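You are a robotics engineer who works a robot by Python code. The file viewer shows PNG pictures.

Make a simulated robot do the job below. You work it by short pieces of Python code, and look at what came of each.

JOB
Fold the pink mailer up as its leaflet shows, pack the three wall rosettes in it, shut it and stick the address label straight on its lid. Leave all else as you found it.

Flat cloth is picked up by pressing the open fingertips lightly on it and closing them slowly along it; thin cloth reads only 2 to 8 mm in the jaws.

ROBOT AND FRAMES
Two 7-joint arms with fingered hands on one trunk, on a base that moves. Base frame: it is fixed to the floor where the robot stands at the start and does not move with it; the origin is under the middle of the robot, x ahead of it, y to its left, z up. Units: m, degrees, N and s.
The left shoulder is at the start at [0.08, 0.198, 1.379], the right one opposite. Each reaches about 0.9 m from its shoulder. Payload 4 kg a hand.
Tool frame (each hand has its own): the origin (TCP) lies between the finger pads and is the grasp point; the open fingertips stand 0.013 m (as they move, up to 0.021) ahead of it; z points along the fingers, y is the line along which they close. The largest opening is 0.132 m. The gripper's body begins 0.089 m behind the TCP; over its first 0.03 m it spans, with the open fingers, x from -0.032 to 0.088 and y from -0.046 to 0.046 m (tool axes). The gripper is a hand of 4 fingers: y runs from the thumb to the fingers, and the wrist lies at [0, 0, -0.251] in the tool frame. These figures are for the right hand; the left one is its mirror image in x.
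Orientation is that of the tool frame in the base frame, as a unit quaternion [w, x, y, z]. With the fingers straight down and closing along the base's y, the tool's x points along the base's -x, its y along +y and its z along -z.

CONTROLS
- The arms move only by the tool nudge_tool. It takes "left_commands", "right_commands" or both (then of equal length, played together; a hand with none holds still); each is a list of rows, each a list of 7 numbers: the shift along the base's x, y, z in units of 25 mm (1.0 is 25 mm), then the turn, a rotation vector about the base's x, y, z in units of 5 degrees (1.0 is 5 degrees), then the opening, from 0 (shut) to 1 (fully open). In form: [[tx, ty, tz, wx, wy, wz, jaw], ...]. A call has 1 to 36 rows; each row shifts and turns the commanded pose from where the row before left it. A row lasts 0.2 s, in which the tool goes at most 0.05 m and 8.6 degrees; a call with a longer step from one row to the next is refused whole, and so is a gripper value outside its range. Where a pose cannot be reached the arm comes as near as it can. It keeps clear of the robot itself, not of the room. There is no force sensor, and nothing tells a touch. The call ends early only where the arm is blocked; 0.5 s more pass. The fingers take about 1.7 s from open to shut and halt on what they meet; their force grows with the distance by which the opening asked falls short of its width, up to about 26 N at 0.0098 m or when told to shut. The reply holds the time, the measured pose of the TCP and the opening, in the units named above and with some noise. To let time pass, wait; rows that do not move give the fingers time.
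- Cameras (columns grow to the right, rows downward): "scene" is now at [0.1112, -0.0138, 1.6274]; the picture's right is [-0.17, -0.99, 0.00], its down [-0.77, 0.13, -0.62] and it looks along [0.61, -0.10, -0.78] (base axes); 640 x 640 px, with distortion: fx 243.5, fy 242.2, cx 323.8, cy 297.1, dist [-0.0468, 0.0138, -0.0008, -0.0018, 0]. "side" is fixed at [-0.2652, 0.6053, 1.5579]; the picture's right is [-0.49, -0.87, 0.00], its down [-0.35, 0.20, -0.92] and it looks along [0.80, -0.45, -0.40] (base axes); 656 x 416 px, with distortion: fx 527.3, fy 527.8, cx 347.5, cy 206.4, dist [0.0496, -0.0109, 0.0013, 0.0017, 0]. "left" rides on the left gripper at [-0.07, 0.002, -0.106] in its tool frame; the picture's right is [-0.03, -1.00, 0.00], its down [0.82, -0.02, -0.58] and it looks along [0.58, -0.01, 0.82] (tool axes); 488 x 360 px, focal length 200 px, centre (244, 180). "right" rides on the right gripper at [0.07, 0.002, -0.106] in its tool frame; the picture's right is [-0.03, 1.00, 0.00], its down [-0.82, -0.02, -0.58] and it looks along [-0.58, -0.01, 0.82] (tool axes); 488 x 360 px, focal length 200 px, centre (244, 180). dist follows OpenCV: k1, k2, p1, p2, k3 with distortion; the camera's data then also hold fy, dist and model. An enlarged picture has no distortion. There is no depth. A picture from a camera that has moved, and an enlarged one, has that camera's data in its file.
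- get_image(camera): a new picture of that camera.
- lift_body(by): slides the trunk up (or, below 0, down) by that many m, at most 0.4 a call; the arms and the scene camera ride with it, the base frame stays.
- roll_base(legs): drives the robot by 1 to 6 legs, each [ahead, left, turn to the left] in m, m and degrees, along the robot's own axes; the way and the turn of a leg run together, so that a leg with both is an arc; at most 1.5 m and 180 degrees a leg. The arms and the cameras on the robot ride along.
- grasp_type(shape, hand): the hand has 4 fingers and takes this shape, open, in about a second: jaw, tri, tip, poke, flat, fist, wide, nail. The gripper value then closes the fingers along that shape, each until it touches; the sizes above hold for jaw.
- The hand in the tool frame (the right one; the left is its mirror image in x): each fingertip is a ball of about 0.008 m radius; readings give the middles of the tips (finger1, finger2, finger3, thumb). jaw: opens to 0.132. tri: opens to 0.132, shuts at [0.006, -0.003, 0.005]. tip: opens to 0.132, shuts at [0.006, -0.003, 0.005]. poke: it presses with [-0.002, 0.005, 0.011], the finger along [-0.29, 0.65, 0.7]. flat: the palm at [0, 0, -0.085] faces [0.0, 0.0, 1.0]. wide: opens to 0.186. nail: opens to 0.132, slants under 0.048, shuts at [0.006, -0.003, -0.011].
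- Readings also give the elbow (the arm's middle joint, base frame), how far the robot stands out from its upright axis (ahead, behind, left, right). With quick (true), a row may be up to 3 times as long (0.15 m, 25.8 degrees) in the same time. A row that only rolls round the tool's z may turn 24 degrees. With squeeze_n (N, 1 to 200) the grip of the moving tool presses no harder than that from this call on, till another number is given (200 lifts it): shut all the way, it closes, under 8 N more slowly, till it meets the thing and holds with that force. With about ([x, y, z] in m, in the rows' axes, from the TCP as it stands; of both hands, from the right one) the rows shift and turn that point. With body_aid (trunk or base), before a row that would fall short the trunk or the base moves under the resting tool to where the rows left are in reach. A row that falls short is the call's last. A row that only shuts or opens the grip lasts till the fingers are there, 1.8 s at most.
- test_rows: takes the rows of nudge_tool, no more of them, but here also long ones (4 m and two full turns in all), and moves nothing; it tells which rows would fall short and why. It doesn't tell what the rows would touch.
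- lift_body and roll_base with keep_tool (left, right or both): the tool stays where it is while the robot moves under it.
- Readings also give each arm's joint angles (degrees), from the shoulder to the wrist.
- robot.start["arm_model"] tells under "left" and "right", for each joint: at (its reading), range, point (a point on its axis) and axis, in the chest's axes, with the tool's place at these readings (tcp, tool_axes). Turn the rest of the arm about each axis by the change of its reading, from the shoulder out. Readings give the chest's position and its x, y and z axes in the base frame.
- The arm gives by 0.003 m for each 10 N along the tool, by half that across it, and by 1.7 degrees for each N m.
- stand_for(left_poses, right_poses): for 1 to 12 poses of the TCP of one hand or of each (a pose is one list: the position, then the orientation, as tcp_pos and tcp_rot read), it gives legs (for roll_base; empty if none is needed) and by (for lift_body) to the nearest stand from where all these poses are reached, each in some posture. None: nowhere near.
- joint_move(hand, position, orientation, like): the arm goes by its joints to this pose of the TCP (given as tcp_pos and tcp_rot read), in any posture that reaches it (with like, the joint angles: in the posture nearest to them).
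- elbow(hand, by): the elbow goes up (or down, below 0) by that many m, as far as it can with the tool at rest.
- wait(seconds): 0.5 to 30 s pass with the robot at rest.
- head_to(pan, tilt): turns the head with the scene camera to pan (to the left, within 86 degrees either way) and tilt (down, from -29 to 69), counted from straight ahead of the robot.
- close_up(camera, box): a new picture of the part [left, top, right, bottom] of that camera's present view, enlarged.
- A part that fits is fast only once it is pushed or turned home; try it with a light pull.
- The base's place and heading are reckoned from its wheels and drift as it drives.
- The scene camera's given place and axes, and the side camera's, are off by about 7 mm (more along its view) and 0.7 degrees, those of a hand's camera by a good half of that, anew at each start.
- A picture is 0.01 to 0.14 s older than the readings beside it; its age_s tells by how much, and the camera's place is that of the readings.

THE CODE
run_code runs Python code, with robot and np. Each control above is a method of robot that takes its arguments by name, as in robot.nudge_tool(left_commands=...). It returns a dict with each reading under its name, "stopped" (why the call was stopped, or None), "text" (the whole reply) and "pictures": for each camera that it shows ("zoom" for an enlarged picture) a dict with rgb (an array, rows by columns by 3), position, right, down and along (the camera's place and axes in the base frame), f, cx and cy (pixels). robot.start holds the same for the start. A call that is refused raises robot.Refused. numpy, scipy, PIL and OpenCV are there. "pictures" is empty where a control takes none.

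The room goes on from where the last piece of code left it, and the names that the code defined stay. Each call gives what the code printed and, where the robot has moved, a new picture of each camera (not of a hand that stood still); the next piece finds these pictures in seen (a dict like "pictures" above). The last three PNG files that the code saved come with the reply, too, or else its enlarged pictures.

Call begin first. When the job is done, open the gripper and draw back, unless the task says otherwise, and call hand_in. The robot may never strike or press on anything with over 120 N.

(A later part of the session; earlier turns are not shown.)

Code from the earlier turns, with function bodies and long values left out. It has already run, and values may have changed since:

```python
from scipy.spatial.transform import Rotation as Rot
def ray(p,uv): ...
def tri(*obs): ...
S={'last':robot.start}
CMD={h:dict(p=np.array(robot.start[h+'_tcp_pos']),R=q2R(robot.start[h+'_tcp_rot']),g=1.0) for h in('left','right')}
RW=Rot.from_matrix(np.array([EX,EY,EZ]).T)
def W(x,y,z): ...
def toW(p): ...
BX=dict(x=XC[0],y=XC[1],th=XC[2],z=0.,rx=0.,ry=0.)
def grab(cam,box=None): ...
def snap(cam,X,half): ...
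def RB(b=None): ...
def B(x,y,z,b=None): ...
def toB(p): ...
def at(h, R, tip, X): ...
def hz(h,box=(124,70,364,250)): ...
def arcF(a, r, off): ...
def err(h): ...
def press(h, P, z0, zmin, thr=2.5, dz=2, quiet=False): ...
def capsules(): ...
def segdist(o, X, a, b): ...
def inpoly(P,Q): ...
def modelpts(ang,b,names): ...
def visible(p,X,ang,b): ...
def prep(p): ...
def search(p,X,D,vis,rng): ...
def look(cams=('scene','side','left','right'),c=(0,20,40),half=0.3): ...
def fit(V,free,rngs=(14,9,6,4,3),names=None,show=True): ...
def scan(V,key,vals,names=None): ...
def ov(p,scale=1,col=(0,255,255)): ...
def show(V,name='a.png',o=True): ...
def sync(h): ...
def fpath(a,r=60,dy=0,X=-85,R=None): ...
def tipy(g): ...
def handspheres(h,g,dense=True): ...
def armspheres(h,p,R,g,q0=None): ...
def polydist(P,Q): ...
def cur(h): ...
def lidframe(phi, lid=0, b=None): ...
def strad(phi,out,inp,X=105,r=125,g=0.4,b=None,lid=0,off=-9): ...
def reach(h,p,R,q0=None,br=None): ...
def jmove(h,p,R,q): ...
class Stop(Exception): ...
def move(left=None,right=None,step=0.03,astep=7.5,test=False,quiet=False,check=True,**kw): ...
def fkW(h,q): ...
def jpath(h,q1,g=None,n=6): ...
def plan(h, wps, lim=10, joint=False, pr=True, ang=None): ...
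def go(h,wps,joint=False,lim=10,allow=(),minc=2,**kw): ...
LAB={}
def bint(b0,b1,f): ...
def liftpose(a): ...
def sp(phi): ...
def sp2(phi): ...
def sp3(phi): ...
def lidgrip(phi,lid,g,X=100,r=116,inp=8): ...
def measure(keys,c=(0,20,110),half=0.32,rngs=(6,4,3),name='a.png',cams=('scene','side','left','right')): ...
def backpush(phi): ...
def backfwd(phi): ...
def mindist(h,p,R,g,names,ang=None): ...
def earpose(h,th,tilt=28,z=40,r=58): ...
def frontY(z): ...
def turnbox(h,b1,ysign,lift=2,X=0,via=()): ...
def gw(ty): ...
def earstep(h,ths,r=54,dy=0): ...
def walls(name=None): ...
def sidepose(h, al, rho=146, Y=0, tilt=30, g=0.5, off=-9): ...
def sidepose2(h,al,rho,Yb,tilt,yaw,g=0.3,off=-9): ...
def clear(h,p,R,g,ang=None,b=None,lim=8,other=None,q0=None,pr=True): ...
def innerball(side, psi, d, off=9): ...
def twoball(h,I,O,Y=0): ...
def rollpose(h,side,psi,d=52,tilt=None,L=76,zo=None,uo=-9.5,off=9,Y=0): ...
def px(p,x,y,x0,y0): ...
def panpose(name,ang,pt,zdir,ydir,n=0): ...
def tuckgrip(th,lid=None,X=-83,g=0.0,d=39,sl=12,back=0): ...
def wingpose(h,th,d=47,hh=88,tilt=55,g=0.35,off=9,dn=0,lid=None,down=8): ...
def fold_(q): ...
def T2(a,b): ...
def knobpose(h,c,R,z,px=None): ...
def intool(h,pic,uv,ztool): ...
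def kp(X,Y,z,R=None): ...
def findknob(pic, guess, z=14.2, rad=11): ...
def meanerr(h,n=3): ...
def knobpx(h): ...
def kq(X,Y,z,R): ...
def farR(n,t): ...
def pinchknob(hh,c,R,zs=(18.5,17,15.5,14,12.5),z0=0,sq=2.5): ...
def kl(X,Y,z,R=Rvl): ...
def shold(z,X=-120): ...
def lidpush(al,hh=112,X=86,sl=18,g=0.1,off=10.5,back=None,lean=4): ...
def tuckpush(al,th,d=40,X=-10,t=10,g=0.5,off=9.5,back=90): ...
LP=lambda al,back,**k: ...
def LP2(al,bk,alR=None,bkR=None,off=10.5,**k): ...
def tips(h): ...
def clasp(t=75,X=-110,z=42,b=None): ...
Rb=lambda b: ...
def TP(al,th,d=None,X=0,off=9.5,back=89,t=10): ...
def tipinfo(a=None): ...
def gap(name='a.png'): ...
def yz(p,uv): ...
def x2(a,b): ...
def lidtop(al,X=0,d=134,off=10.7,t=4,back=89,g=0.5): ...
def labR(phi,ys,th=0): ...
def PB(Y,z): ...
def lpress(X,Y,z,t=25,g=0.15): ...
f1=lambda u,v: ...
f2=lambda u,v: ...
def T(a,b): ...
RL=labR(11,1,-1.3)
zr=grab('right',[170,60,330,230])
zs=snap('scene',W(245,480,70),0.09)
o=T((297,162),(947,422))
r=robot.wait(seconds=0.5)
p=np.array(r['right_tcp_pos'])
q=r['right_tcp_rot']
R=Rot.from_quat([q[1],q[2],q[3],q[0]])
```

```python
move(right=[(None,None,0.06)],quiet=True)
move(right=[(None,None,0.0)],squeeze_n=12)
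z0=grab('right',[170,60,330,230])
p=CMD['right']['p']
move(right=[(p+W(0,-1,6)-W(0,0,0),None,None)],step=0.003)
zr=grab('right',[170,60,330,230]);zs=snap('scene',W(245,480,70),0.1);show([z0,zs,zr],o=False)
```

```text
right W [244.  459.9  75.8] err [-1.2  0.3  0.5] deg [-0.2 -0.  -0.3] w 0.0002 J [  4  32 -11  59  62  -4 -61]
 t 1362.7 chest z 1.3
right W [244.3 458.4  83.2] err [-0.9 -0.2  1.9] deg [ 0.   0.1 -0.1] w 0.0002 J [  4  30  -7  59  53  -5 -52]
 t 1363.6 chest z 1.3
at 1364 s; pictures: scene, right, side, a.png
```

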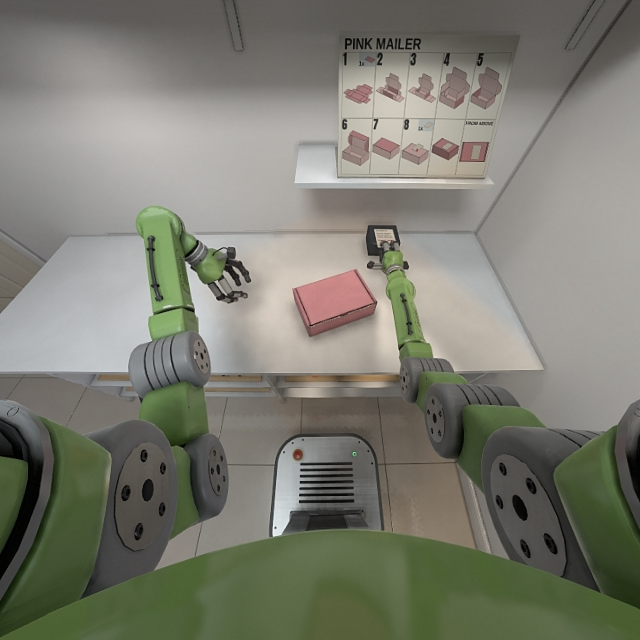

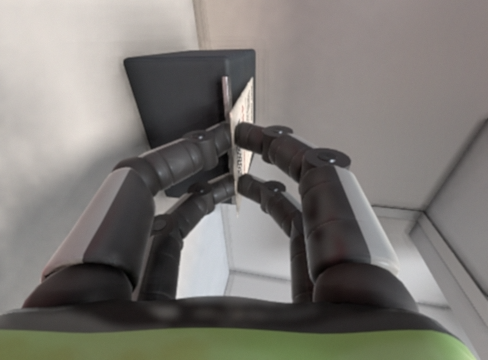

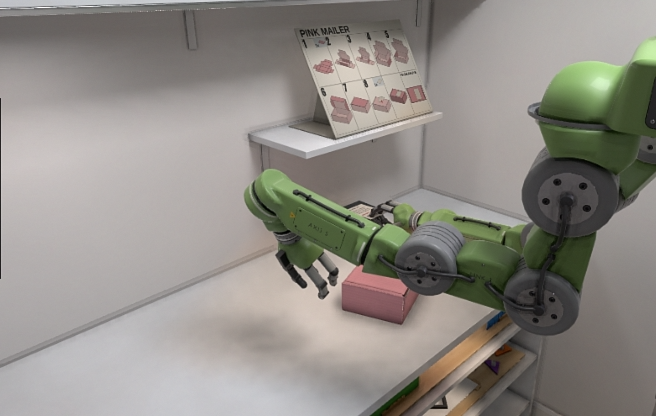

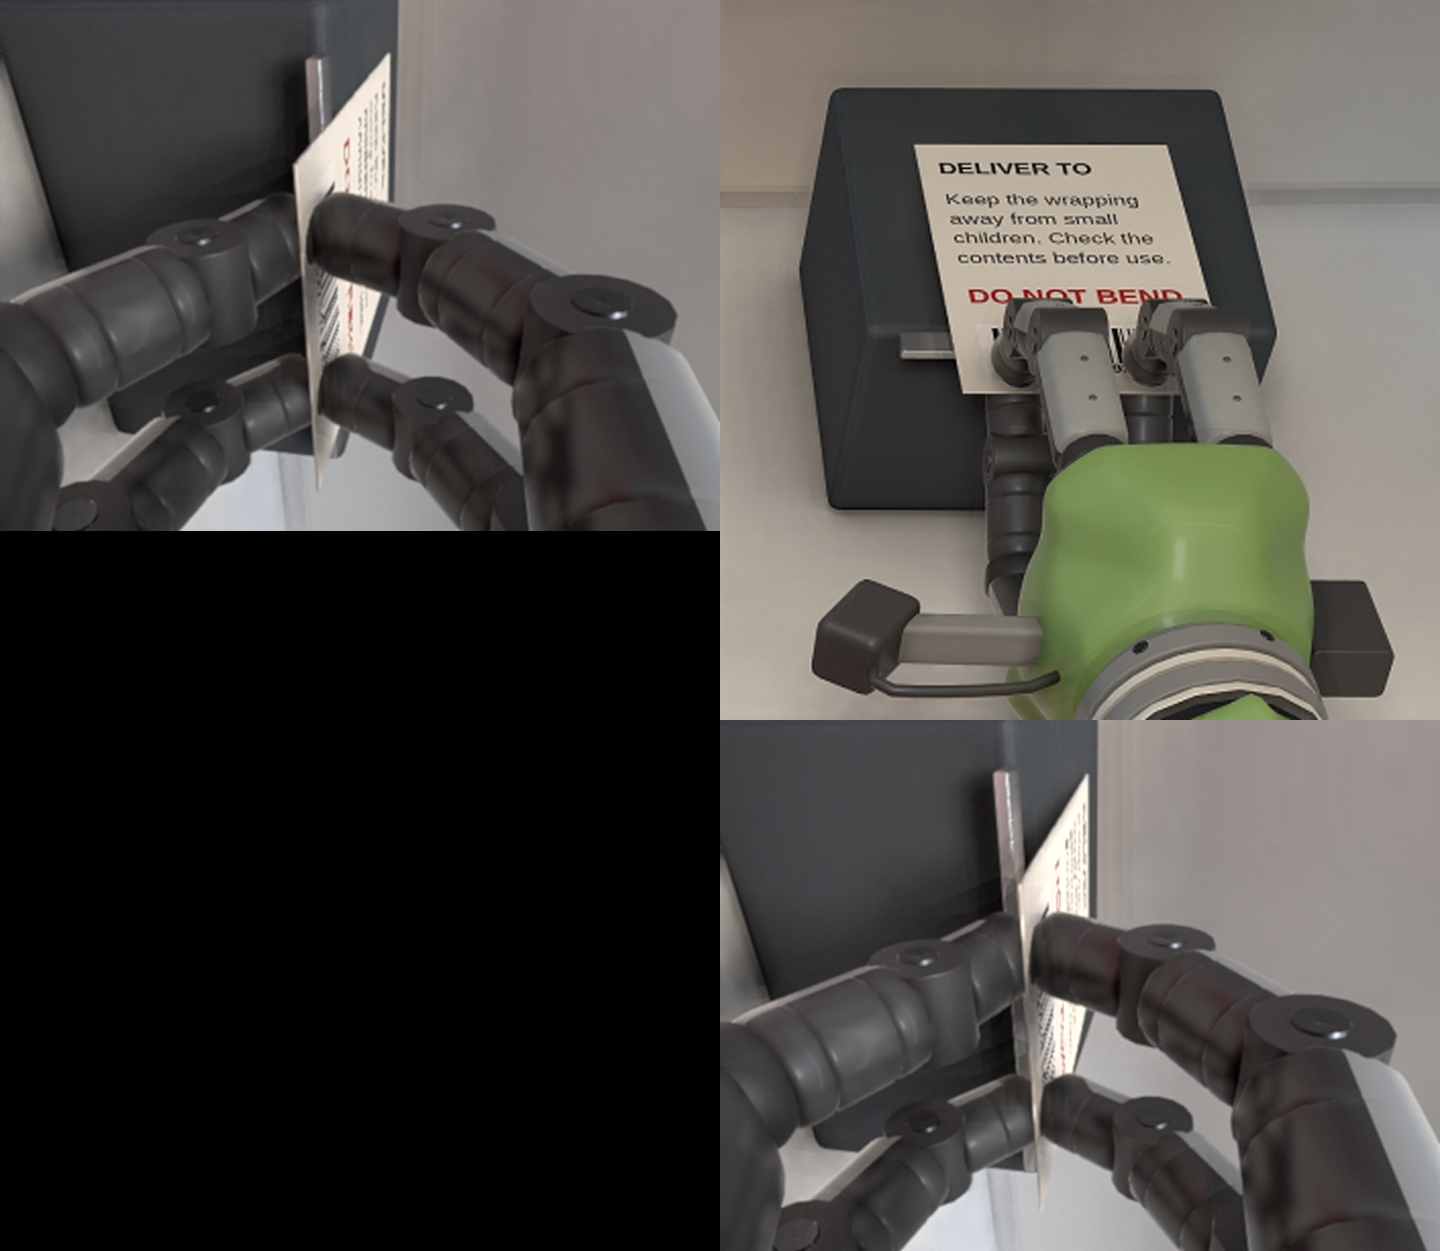

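```python
move(right=[(p+W(0,-3,16)-W(0,0,0),None,None),(p+W(0,-10,28)-W(0,0,0),None,None)],step=0.003)
zr=grab('right',[170,30,330,230]);zs=snap('scene',W(245,480,70),0.1);zd=snap('side',W(245,480,80),0.12);show([zr,zs,zd],o=False)
```

```text
right W [244.4 450.3 104.3] err [-0.8  0.7  1. ] deg [-0.2  0.  -0.3] w 0.0002 J [  4  15  18  52  28  -8 -24]
 t 1365.7 chest z 1.3
at 1366 s; pictures: scene, right, side, a.png
```

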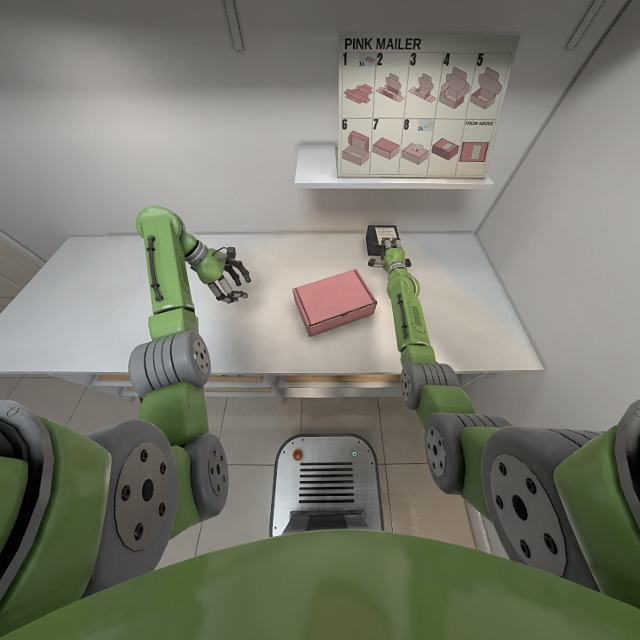

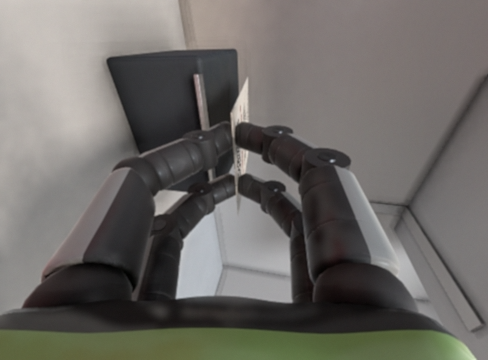

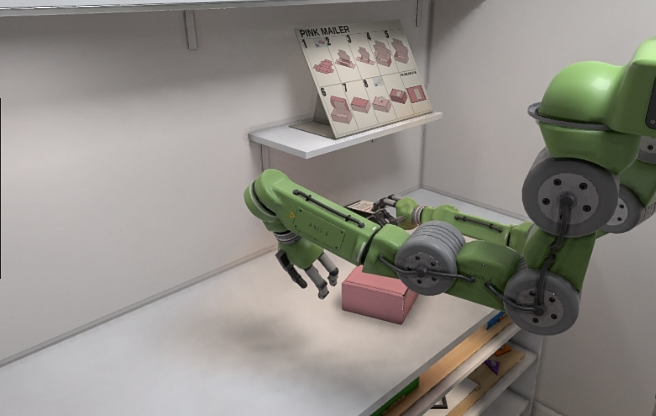

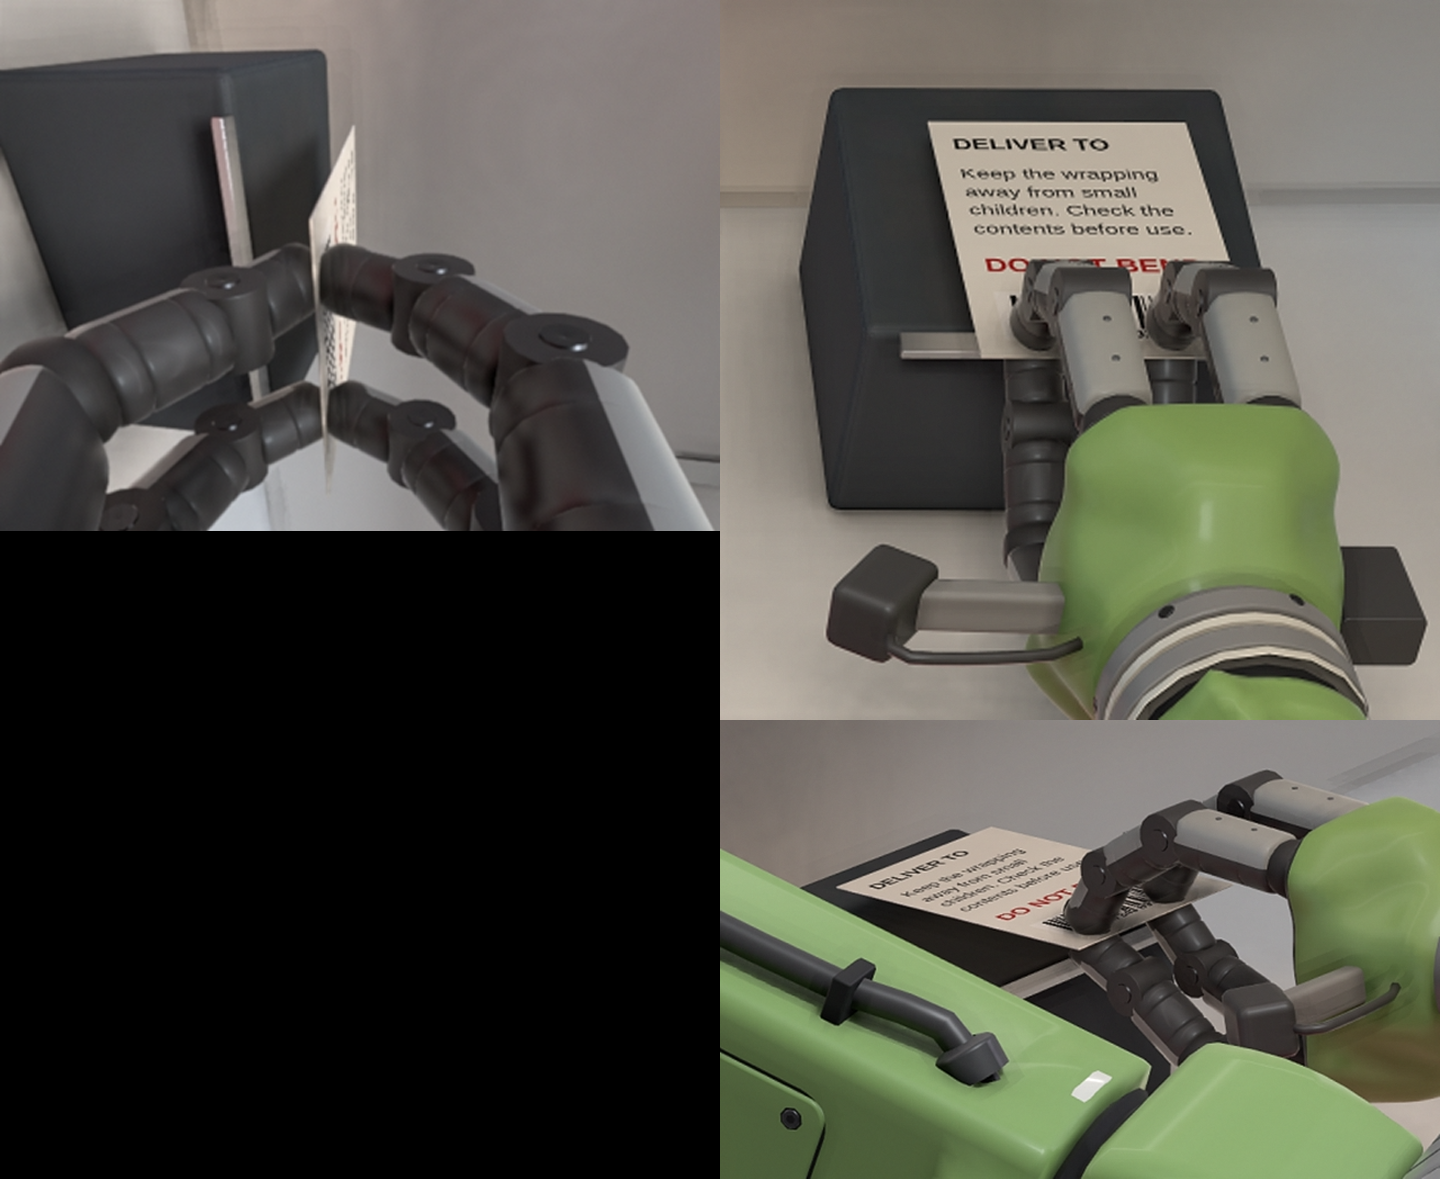

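```python
PHI=14
RP=labR(PHI,1,BX['th'])
w=[(W(240,410,145),None,0.0),(W(170,290,150),labR(13,1,10),0.0),(at('right',RP,(0,0,5),B(20,-47,140)),RP,0.0)]
go('right',w,step=0.02,astep=4)
P=lpress(-75,35,150,t=30)
clear('left',*P,other=(CMD['right']['p'],CMD['right']['R'],0.0))
go('left',[P])
V=look(c=(20,0,100),half=0.17);show(V,o=False)
```

```text
right W [ 71.5 196.2 144.1] err [-1.   1.8  2.9] deg [-0.  -0.2 -0.3] w 0.0002 J [-11 -42  43  95  30 -26 -18]
 t 1369.6 chest z 1.2991
left reach [  -5   -1   73   37   66 -116   70] {}
left W [-35.4 246.7 163.9] err [-0.8 -0.4  0.6] deg [-0.  -0.2 -0.1] w 0.0196 J [  -5   -2   76   35   66 -116   70]
 t 1372.1 chest z 1.2951
at 1372 s; pictures: scene, right, left, side, a.png
```

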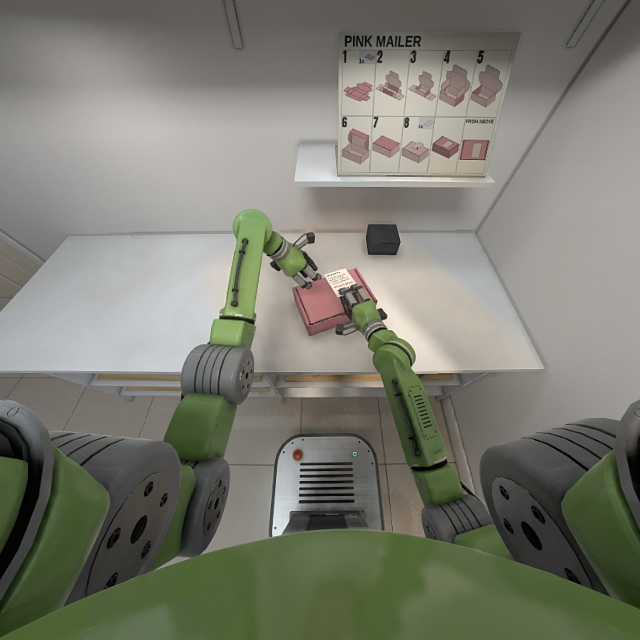

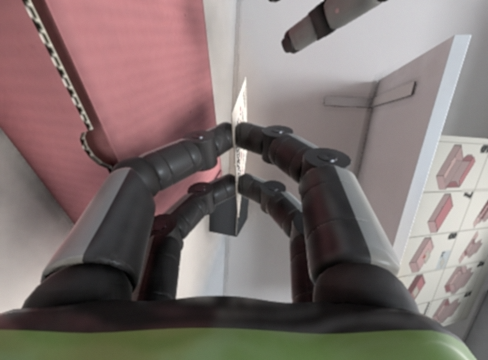

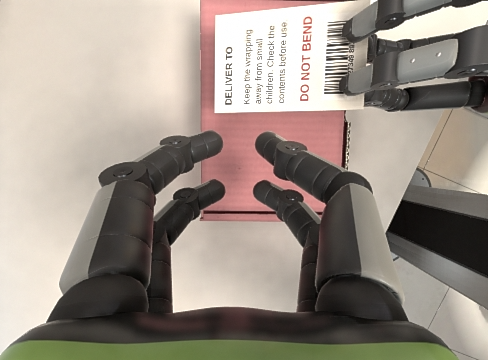

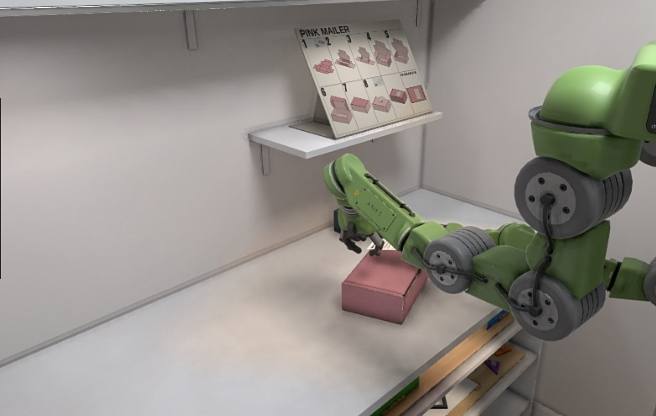

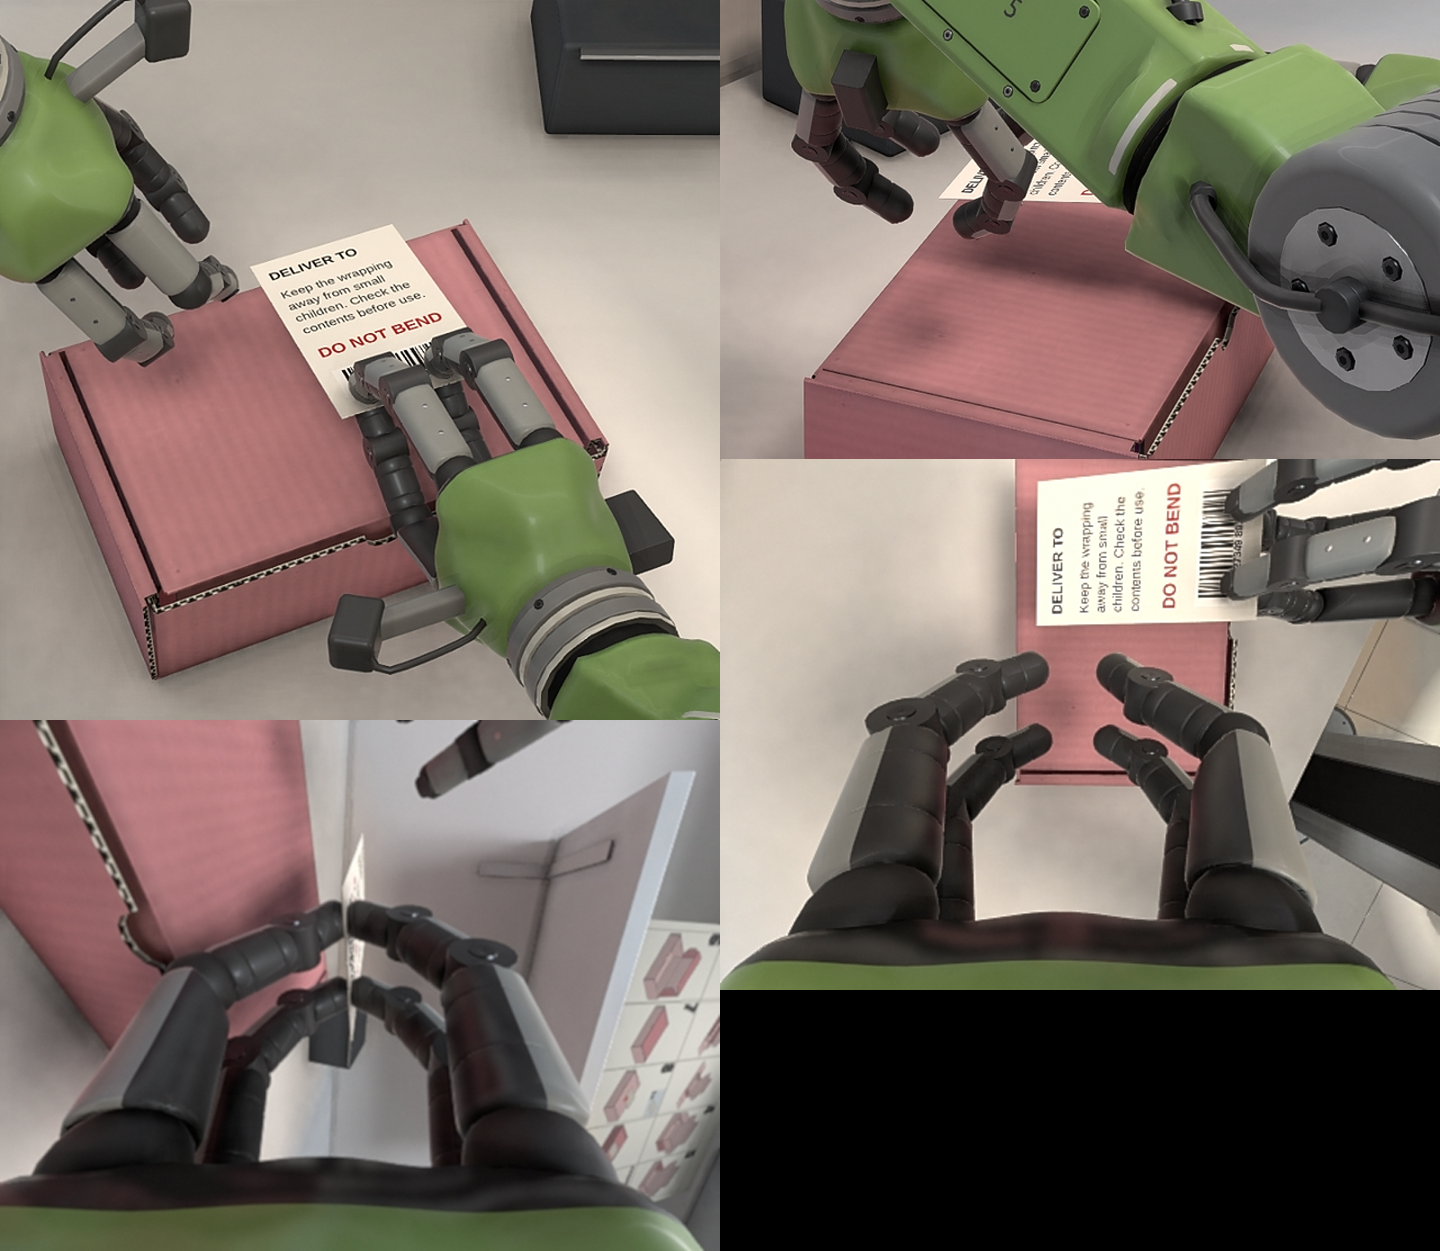

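```python
fit(V,['x','y','th'],rngs=(4,3,2))
sc,sd_,lf,rt=V
fs=lambda u,v:(u/1.125,v/1.125);fl_=lambda u,v:((u-720)/1.4754,(v-459)/1.4754);fr_=lambda u,v:(u/1.4754,(v-720)/1.4754)
C={}
C['bl']=tri((sc,fs(251,267)),(lf,fl_(1036,626)),(rt,fr_(362,833)))
C['br']=tri((sc,fs(390,224)),(lf,fl_(1037,481)))
C['fl']=tri((sc,fs(342,418)),(lf,fl_(1257,621)),(rt,fr_(342,885)))
for k,v in C.items(): print(k,toB(v[0]).round(1),v[1])
def onB(p,uv,z):
    o,d=ray(p,uv);ob=toB(o);db=RB().inv().apply(d);return ob+db*(z-ob[2])/db[2]
for n,uv in (('lid bl',(66,352)),('lid br',(452,229)),('lid fl',(167,594)),('lid fr',(585,441))): print(n,onB(sc,fs(*uv),79).round(1))
r=S['last'];print(toB(np.array(r['right_tcp_pos'])))
```

```text
fit {'x': 35.3, 'y': 236.2, 'th': 20.6} score 0.459
bl [-14.2  57.1 122.4] [0.0016, 0.0012, 0.0009]
br [ 61.7  58.2 120.2] [0.0012, 0.0012]
fl [-14.6 -54.7 143.5] [0.0011, 0.0007, 0.001]
lid bl [-107.3   71.5   79. ]
lid br [106.9  74.6  79. ]
lid fl [-106.   -75.9   79. ]
lid fr [108.6 -70.8  79. ]
[ 20.4 -50.7 144.5]
at 1372 s; pictures: none, as the robot has not moved
```

```python
r=S['last'];pm=CMD['right']['p'];Rm=CMD['right']['R']
farT=Rm.inv().apply((C['bl'][0]+C['br'][0])/2-pm)*1000;print(farT)
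PHI=20;YAW=0.3
def hold(X,Y,z,phi=None,yaw=None):
    R=labR(phi or PHI,1,BX['th']+(YAW if yaw is None else yaw));return at('right',R,farT,B(X,Y,z)),R,0.0
P=hold(20,57,85);clear('right',*P,lim=20);clear('right',*hold(20,57,79)[:2],0.07,lim=20)
go('right',[hold(20,57,110),P],step=0.01,astep=2)
sc=snap('scene',B(10,0,80),0.15);lf=grab('left',[170,0,400,170]);rt=grab('right',[140,20,340,240]);show([sc,lf,rt],o=False)
```

```text
[ -3.3805   7.2806 111.4024]
right reach [-11 -41  45  93  28 -33 -13] {'front:Mm': 14, 'front:Mp': 18, 'lid:Md': 17, 'lid:Mm': 14, 'tuck:Md': 18, 'tuck:Mm': 14}
right reach [-11 -41  44  92  29 -32 -14] {'front:Md': 11, 'front:Mm': 5, 'front:Mp': 15, 'lid:Mtip': 9, 'lid:Md': 5, 'lid:Mm': 4, 'lid:Mp': 19, 'tuck:Md': 7, 'tuck:Mm': 4, 'tuck:Mp': 19}
right W [ 68.3 196.5 118.4] err [-0.8  1.3  2.1] deg [-0.4 -0.2 -0.3] w 0.0002 J [-12 -42  46  93  26 -33 -10]
 t 1374.1 chest z 1.2951
at 1374 s; pictures: scene, right, side, a.png
```

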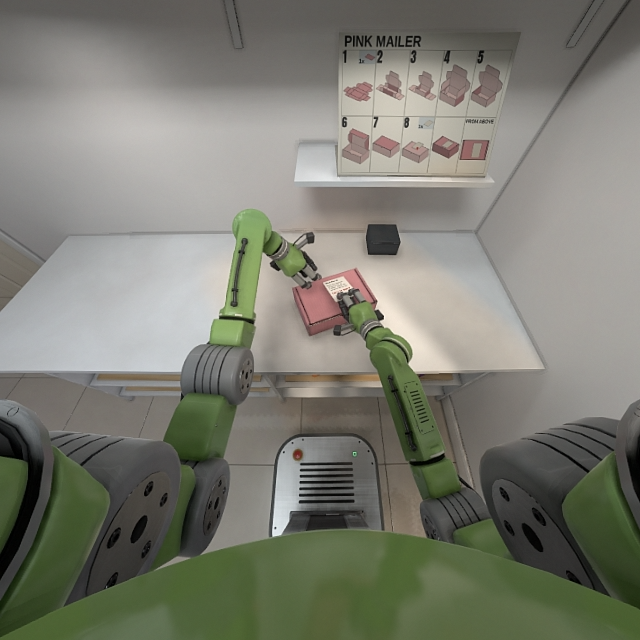

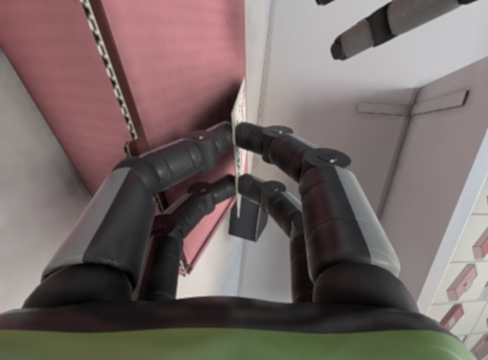

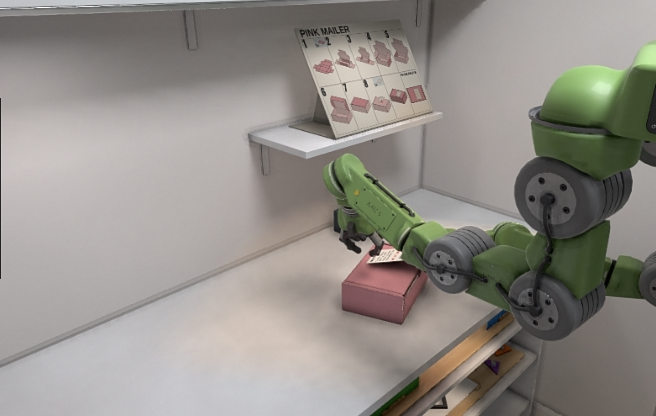

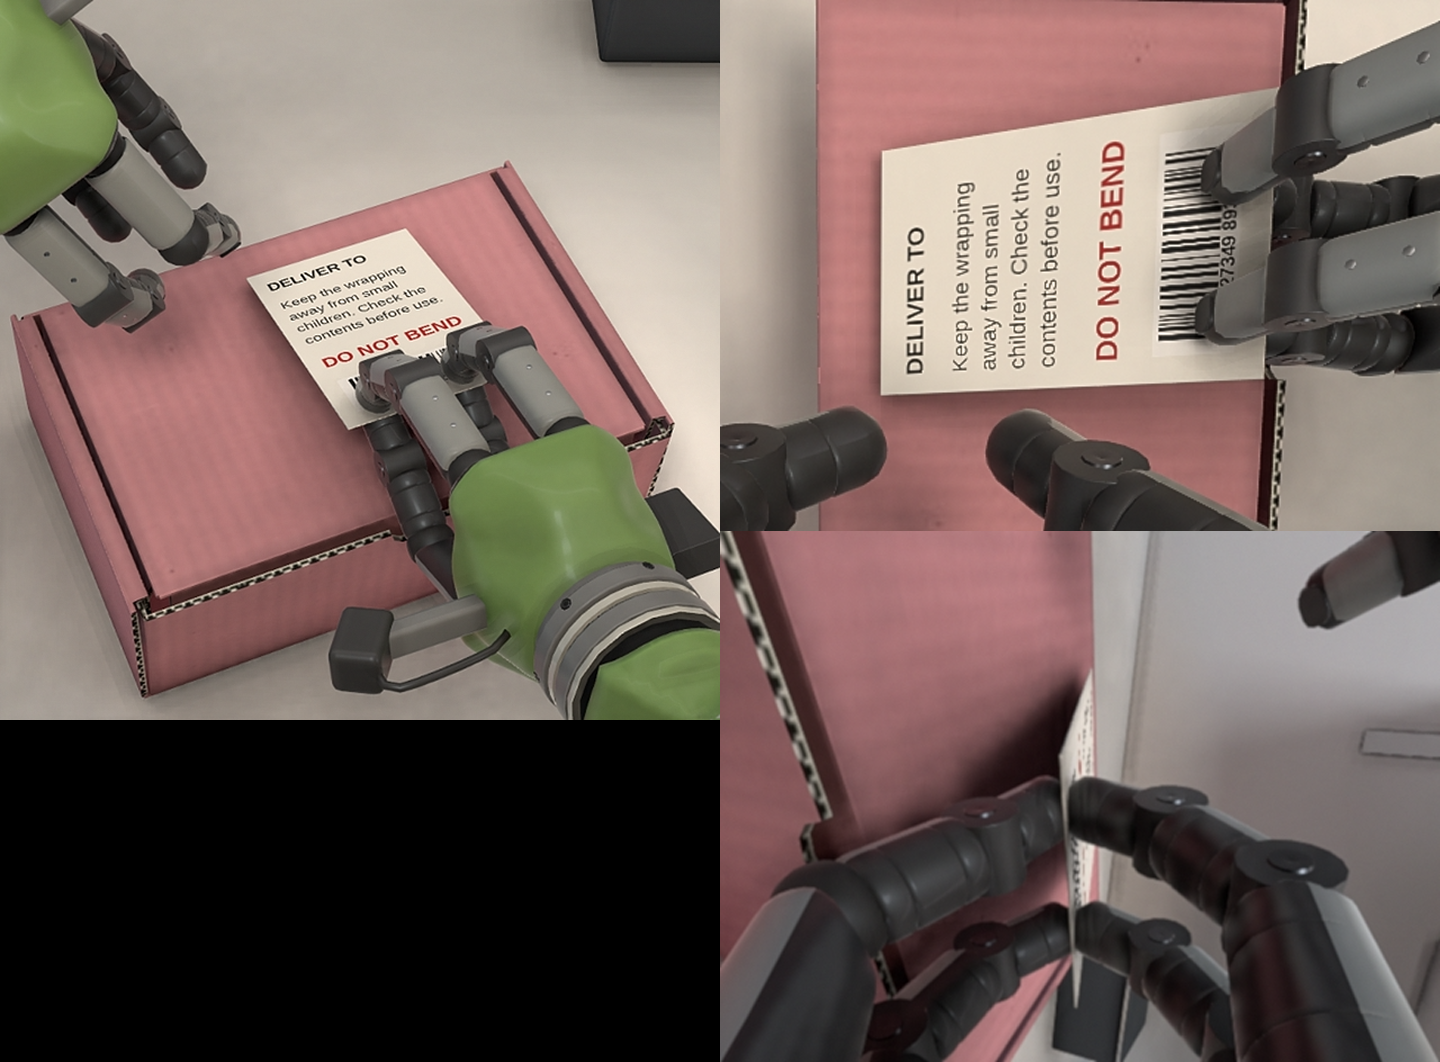

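```python
from scipy.ndimage import map_coordinates,gaussian_filter
def edgefit(p,uv0,uv1,z,rng=5,n=40,ch=1):
    im=gaussian_filter(p['rgb'][:,:,ch].astype(float),0.8);a=np.array(uv0,float);b=np.array(uv1,float);d=(b-a)/np.linalg.norm(b-a);nn=np.array([-d[1],d[0]]);P=[]
    s=np.arange(-rng,rng+.01,0.25);G=[]
    for f in np.linspace(0.06,0.94,n):
        c=a+(b-a)*f;q=c[None]+s[:,None]*nn;G.append(np.gradient(map_coordinates(im,[q[:,1],q[:,0]],order=3,prefilter=False)))
    G=np.array(G);sg=np.sign(G.sum(0)[np.argmax(abs(G.sum(0)))])
    for f,g in zip(np.linspace(0.06,0.94,n),G*sg):
        i=np.argmax(g);w=np.clip(g-0.6*g[i],0,None)*(abs(s-s[i])<2);P.append(onB(p,a+(b-a)*f+nn*(w@s/w.sum()),z)[:2])
    P=np.array(P)
    for _ in range(3):
        m=P.mean(0);v=np.linalg.svd(P-m)[2][0];e=(P-m)@np.array([-v[1],v[0]]);P=P[abs(e)<max(0.15,2*e.std())]
    ang=(np.degrees(np.arctan2(v[1],v[0]))+45)%90-45
    return np.round(m,1),round(ang,2),round(e.std(),2)
fr2=lambda u,v:((u-720)/1.4754,(v-531)/1.4754);fl2=lambda u,v:((u-720)/1.4754,v/1.4754)
for k,a in (('bl',((sc,fs(247,277)),(lf,fl2(881,395)),(rt,fr2(1092,668)))),('br',((sc,fs(405,229)),(lf,fl2(882,151)))),('fl',((sc,fs(346,430)),(lf,fl2(1264,379)),(rt,fr2(1059,752))))):
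    o=tri(*a);print(k,toB(o[0]).round(1),o[1])
print('scene label far',edgefit(sc,fs(247,277),fs(405,229),85))
print('scene lid back',edgefit(sc,fs(255,243),fs(490,170),79),edgefit(sc,fs(40,313),fs(490,170),79))
print('scene lid front',edgefit(sc,fs(160,596),fs(380,513),79,rng=3))
print('left label far',edgefit(lf,fl2(881,395),fl2(882,151),85))
print('left lid back',edgefit(lf,fl2(818,400),fl2(817,5),79))
```

```text
bl [-19.9  53.7  87.7] [0.0009, 0.0013, 0.0014]
br [55.3 55.3 83.4] [0.0001, 0.0001]
fl [-19.7 -53.4 119.8] [0.0014, 0.0008, 0.0013]
scene label far (array([17.5, 54.6]), np.float64(0.22), np.float64(0.02))
code207:9: RuntimeWarning: invalid value encountered in scalar divide
  i=np.argmax(g);w=np.clip(g-0.6*g[i],0,None)*(abs(s-s[i])<2);P.append(onB(p,a+(b-a)*f+nn*(w@s/w.sum()),z)[:2])
Traceback (most recent call last):
  File "code207", line 19, in <module>
    print('scene lid back',edgefit(sc,fs(255,243),fs(490,170),79),edgefit(sc,fs(40,313),fs(490,170),79))
                                                                  ~~~~~~~^^^^^^^^^^^^^^^^^^^^^^^^^^^^^^
  File "code207", line 12, in edgefit
    m=P.mean(0);v=np.linalg.svd(P-m)[2][0];e=(P-m)@np.array([-v[1],v[0]]);P=P[abs(e)<max(0.15,2*e.std())]
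                  ~~~~~~~~~~~~~^^^^^
numpy.linalg.LinAlgError: SVD did not converge
at 1374 s; pictures: none, as the robot has not moved
```

```python
def E(n,*a,**k):
    try: print(n,edgefit(*a,**k))
    except Exception as e: print(n,'fail')
E('scene lid back',sc,fs(255,243),fs(490,170),79)
E('scene lid front',sc,fs(160,596),fs(380,513),79,rng=3)
E('scene lid left',sc,fs(42,320),fs(158,594),79,rng=2.5)
E('scene lid right',sc,fs(491,173),fs(641,430),79,rng=2.5)
E('left label far',lf,fl2(881,395),fl2(882,151),85)
E('left lid back',lf,fl2(818,400),fl2(817,5),79)
```

```text
scene lid back (array([49.1, 76.1]), np.float64(0.49), np.float64(0.03))
scene lid front (array([-64.4, -75. ]), np.float64(1.34), np.float64(0.09))
scene lid left (array([-107.5,   -5. ]), np.float64(0.43), np.float64(0.02))
scene lid right (array([105.9,   0.6]), np.float64(-0.03), np.float64(0.17))
left label far (array([17.3, 55.2]), np.float64(0.39), np.float64(0.01))
left lid back (array([42.1, 77.2]), np.float64(0.37), np.float64(0.11))
at 1374 s; pictures: none, as the robot has not moved
```

```python
go('right',[hold(21.5,59.5,85)],step=0.004,allow=('lid','front','tuck'))
move(right=[hold(21.5,59.5,78.5)],step=0.002)
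P=lpress(19,56,104,t=30,g=0.0)
clear('left',*P,other=(CMD['right']['p'],CMD['right']['R'],0.0),lim=20)
go('left',[lpress(-20,56,130,t=30,g=0.0),P],step=0.015)
sc=snap('scene',B(10,0,80),0.15);lf=grab('left');rt=grab('right',[140,20,340,240]);sd2=snap('side',B(10,10,90),0.1);show([sc,lf,rt,sd2],o=False)
```

```text
right W [ 67.4 199.6 119.6] err [-2.2  1.5  3.3] deg [-0.3 -0.  -0.4] w 0.0002 J [-12 -41  46  92  26 -33 -10]
 t 1374.7 chest z 1.2951
right W [ 68.3 199.5 111.6] err [-1.3  1.4  1.8] deg [-0.4 -0.2 -0.3] w 0.0002 J [-12 -41  45  92  26 -32 -11]
 t 1375.8 chest z 1.2951
left reach [-13  19  54  27  55 -99  65] {'lid:Ptip': 17, 'lid:Mtip': 17}
left W [ 45.3 299.3 117.9] err [-0.4 -0.6  0.6] deg [-0.  -0.  -0.3] w 0.0 J [-13  18  55  26  56 -99  64]
 t 1378.1 chest z 1.294
at 1378 s; pictures: scene, right, left, side, a.png
```

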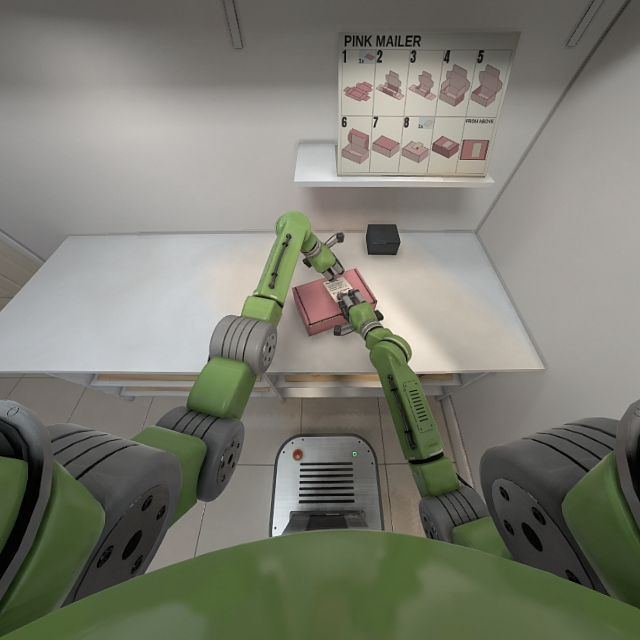

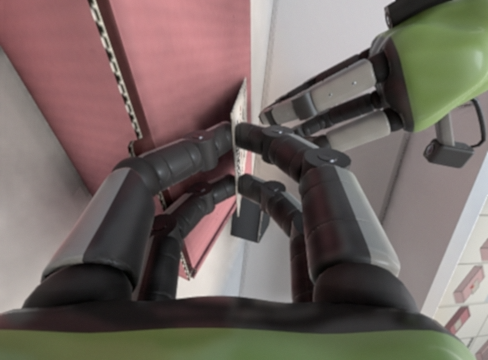

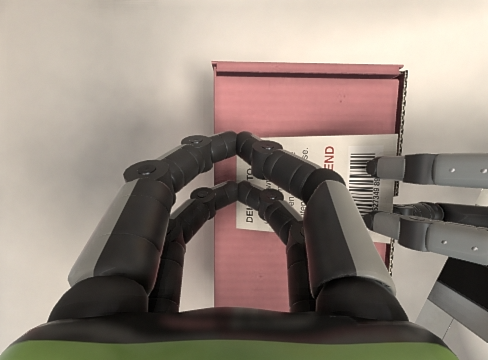

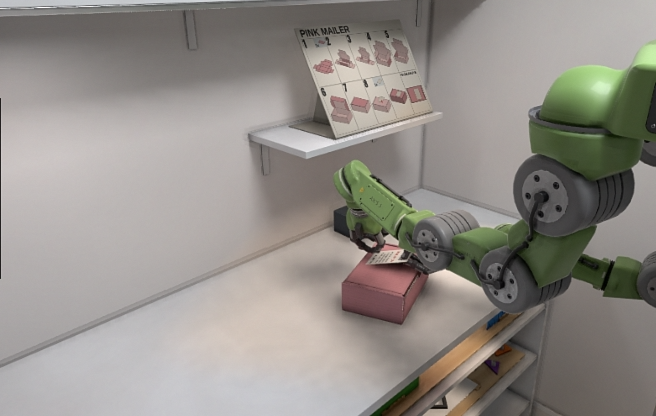

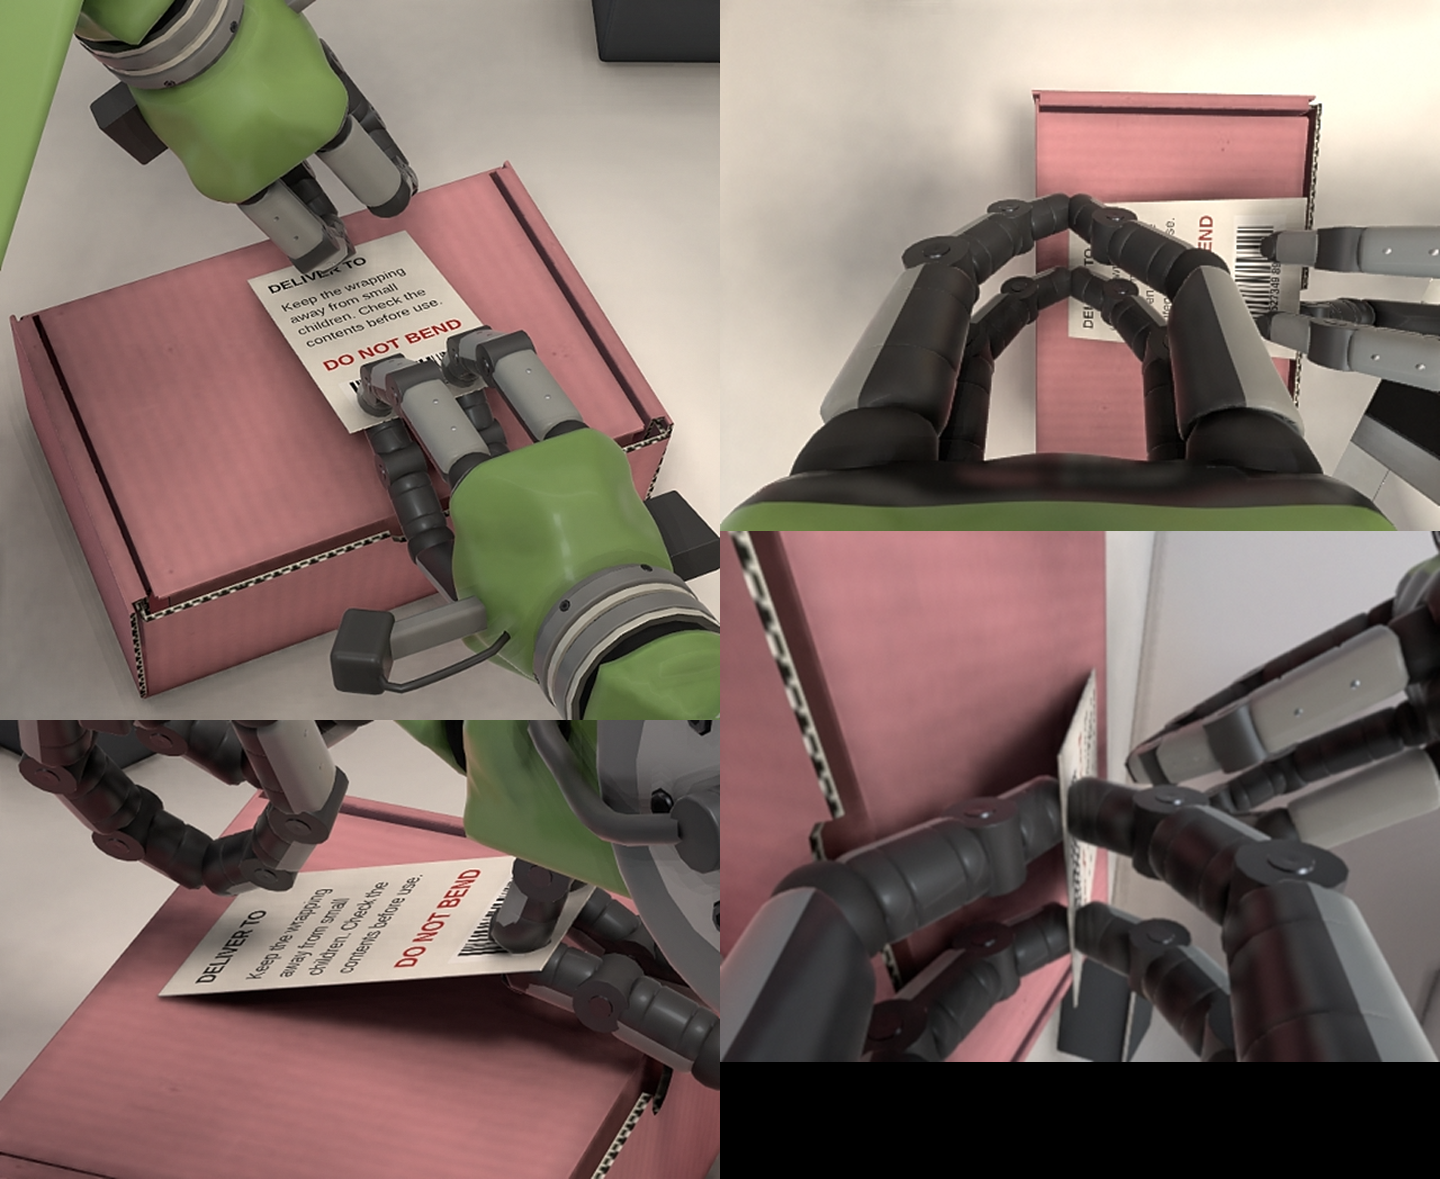

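```python
LPz=lambda z:lpress(19,52,z,t=30,g=0.0)[0]
move(left=[(LPz(97),None,None)],quiet=True,step=0.006);print(err('left'))
for z in (94,92,90.5,89):
    move(left=[(LPz(z),None,None)],quiet=True,step=0.004);print(z,err('left'),err('right'))
sc=snap('scene',B(10,0,80),0.15);lf=grab('left');rt=grab('right',[140,20,340,240]);sd2=snap('side',B(10,10,90),0.1);show([sc,lf,rt,sd2],o=False)
```

```text
[-2.5  0.2  1.5]
94 [-1.5 -1.   0.7] [-1.1  1.1  1.8]
92 [-1.1  0.3  0.2] [-1.   1.2  1.7]
90.5 [-2.4 -0.3  2.4] [-1.1  1.1  1.8]
89 [-2.3 -0.   3.4] [-1.2  1.   1.8]
at 1381 s; pictures: scene, left, side, a.png
```

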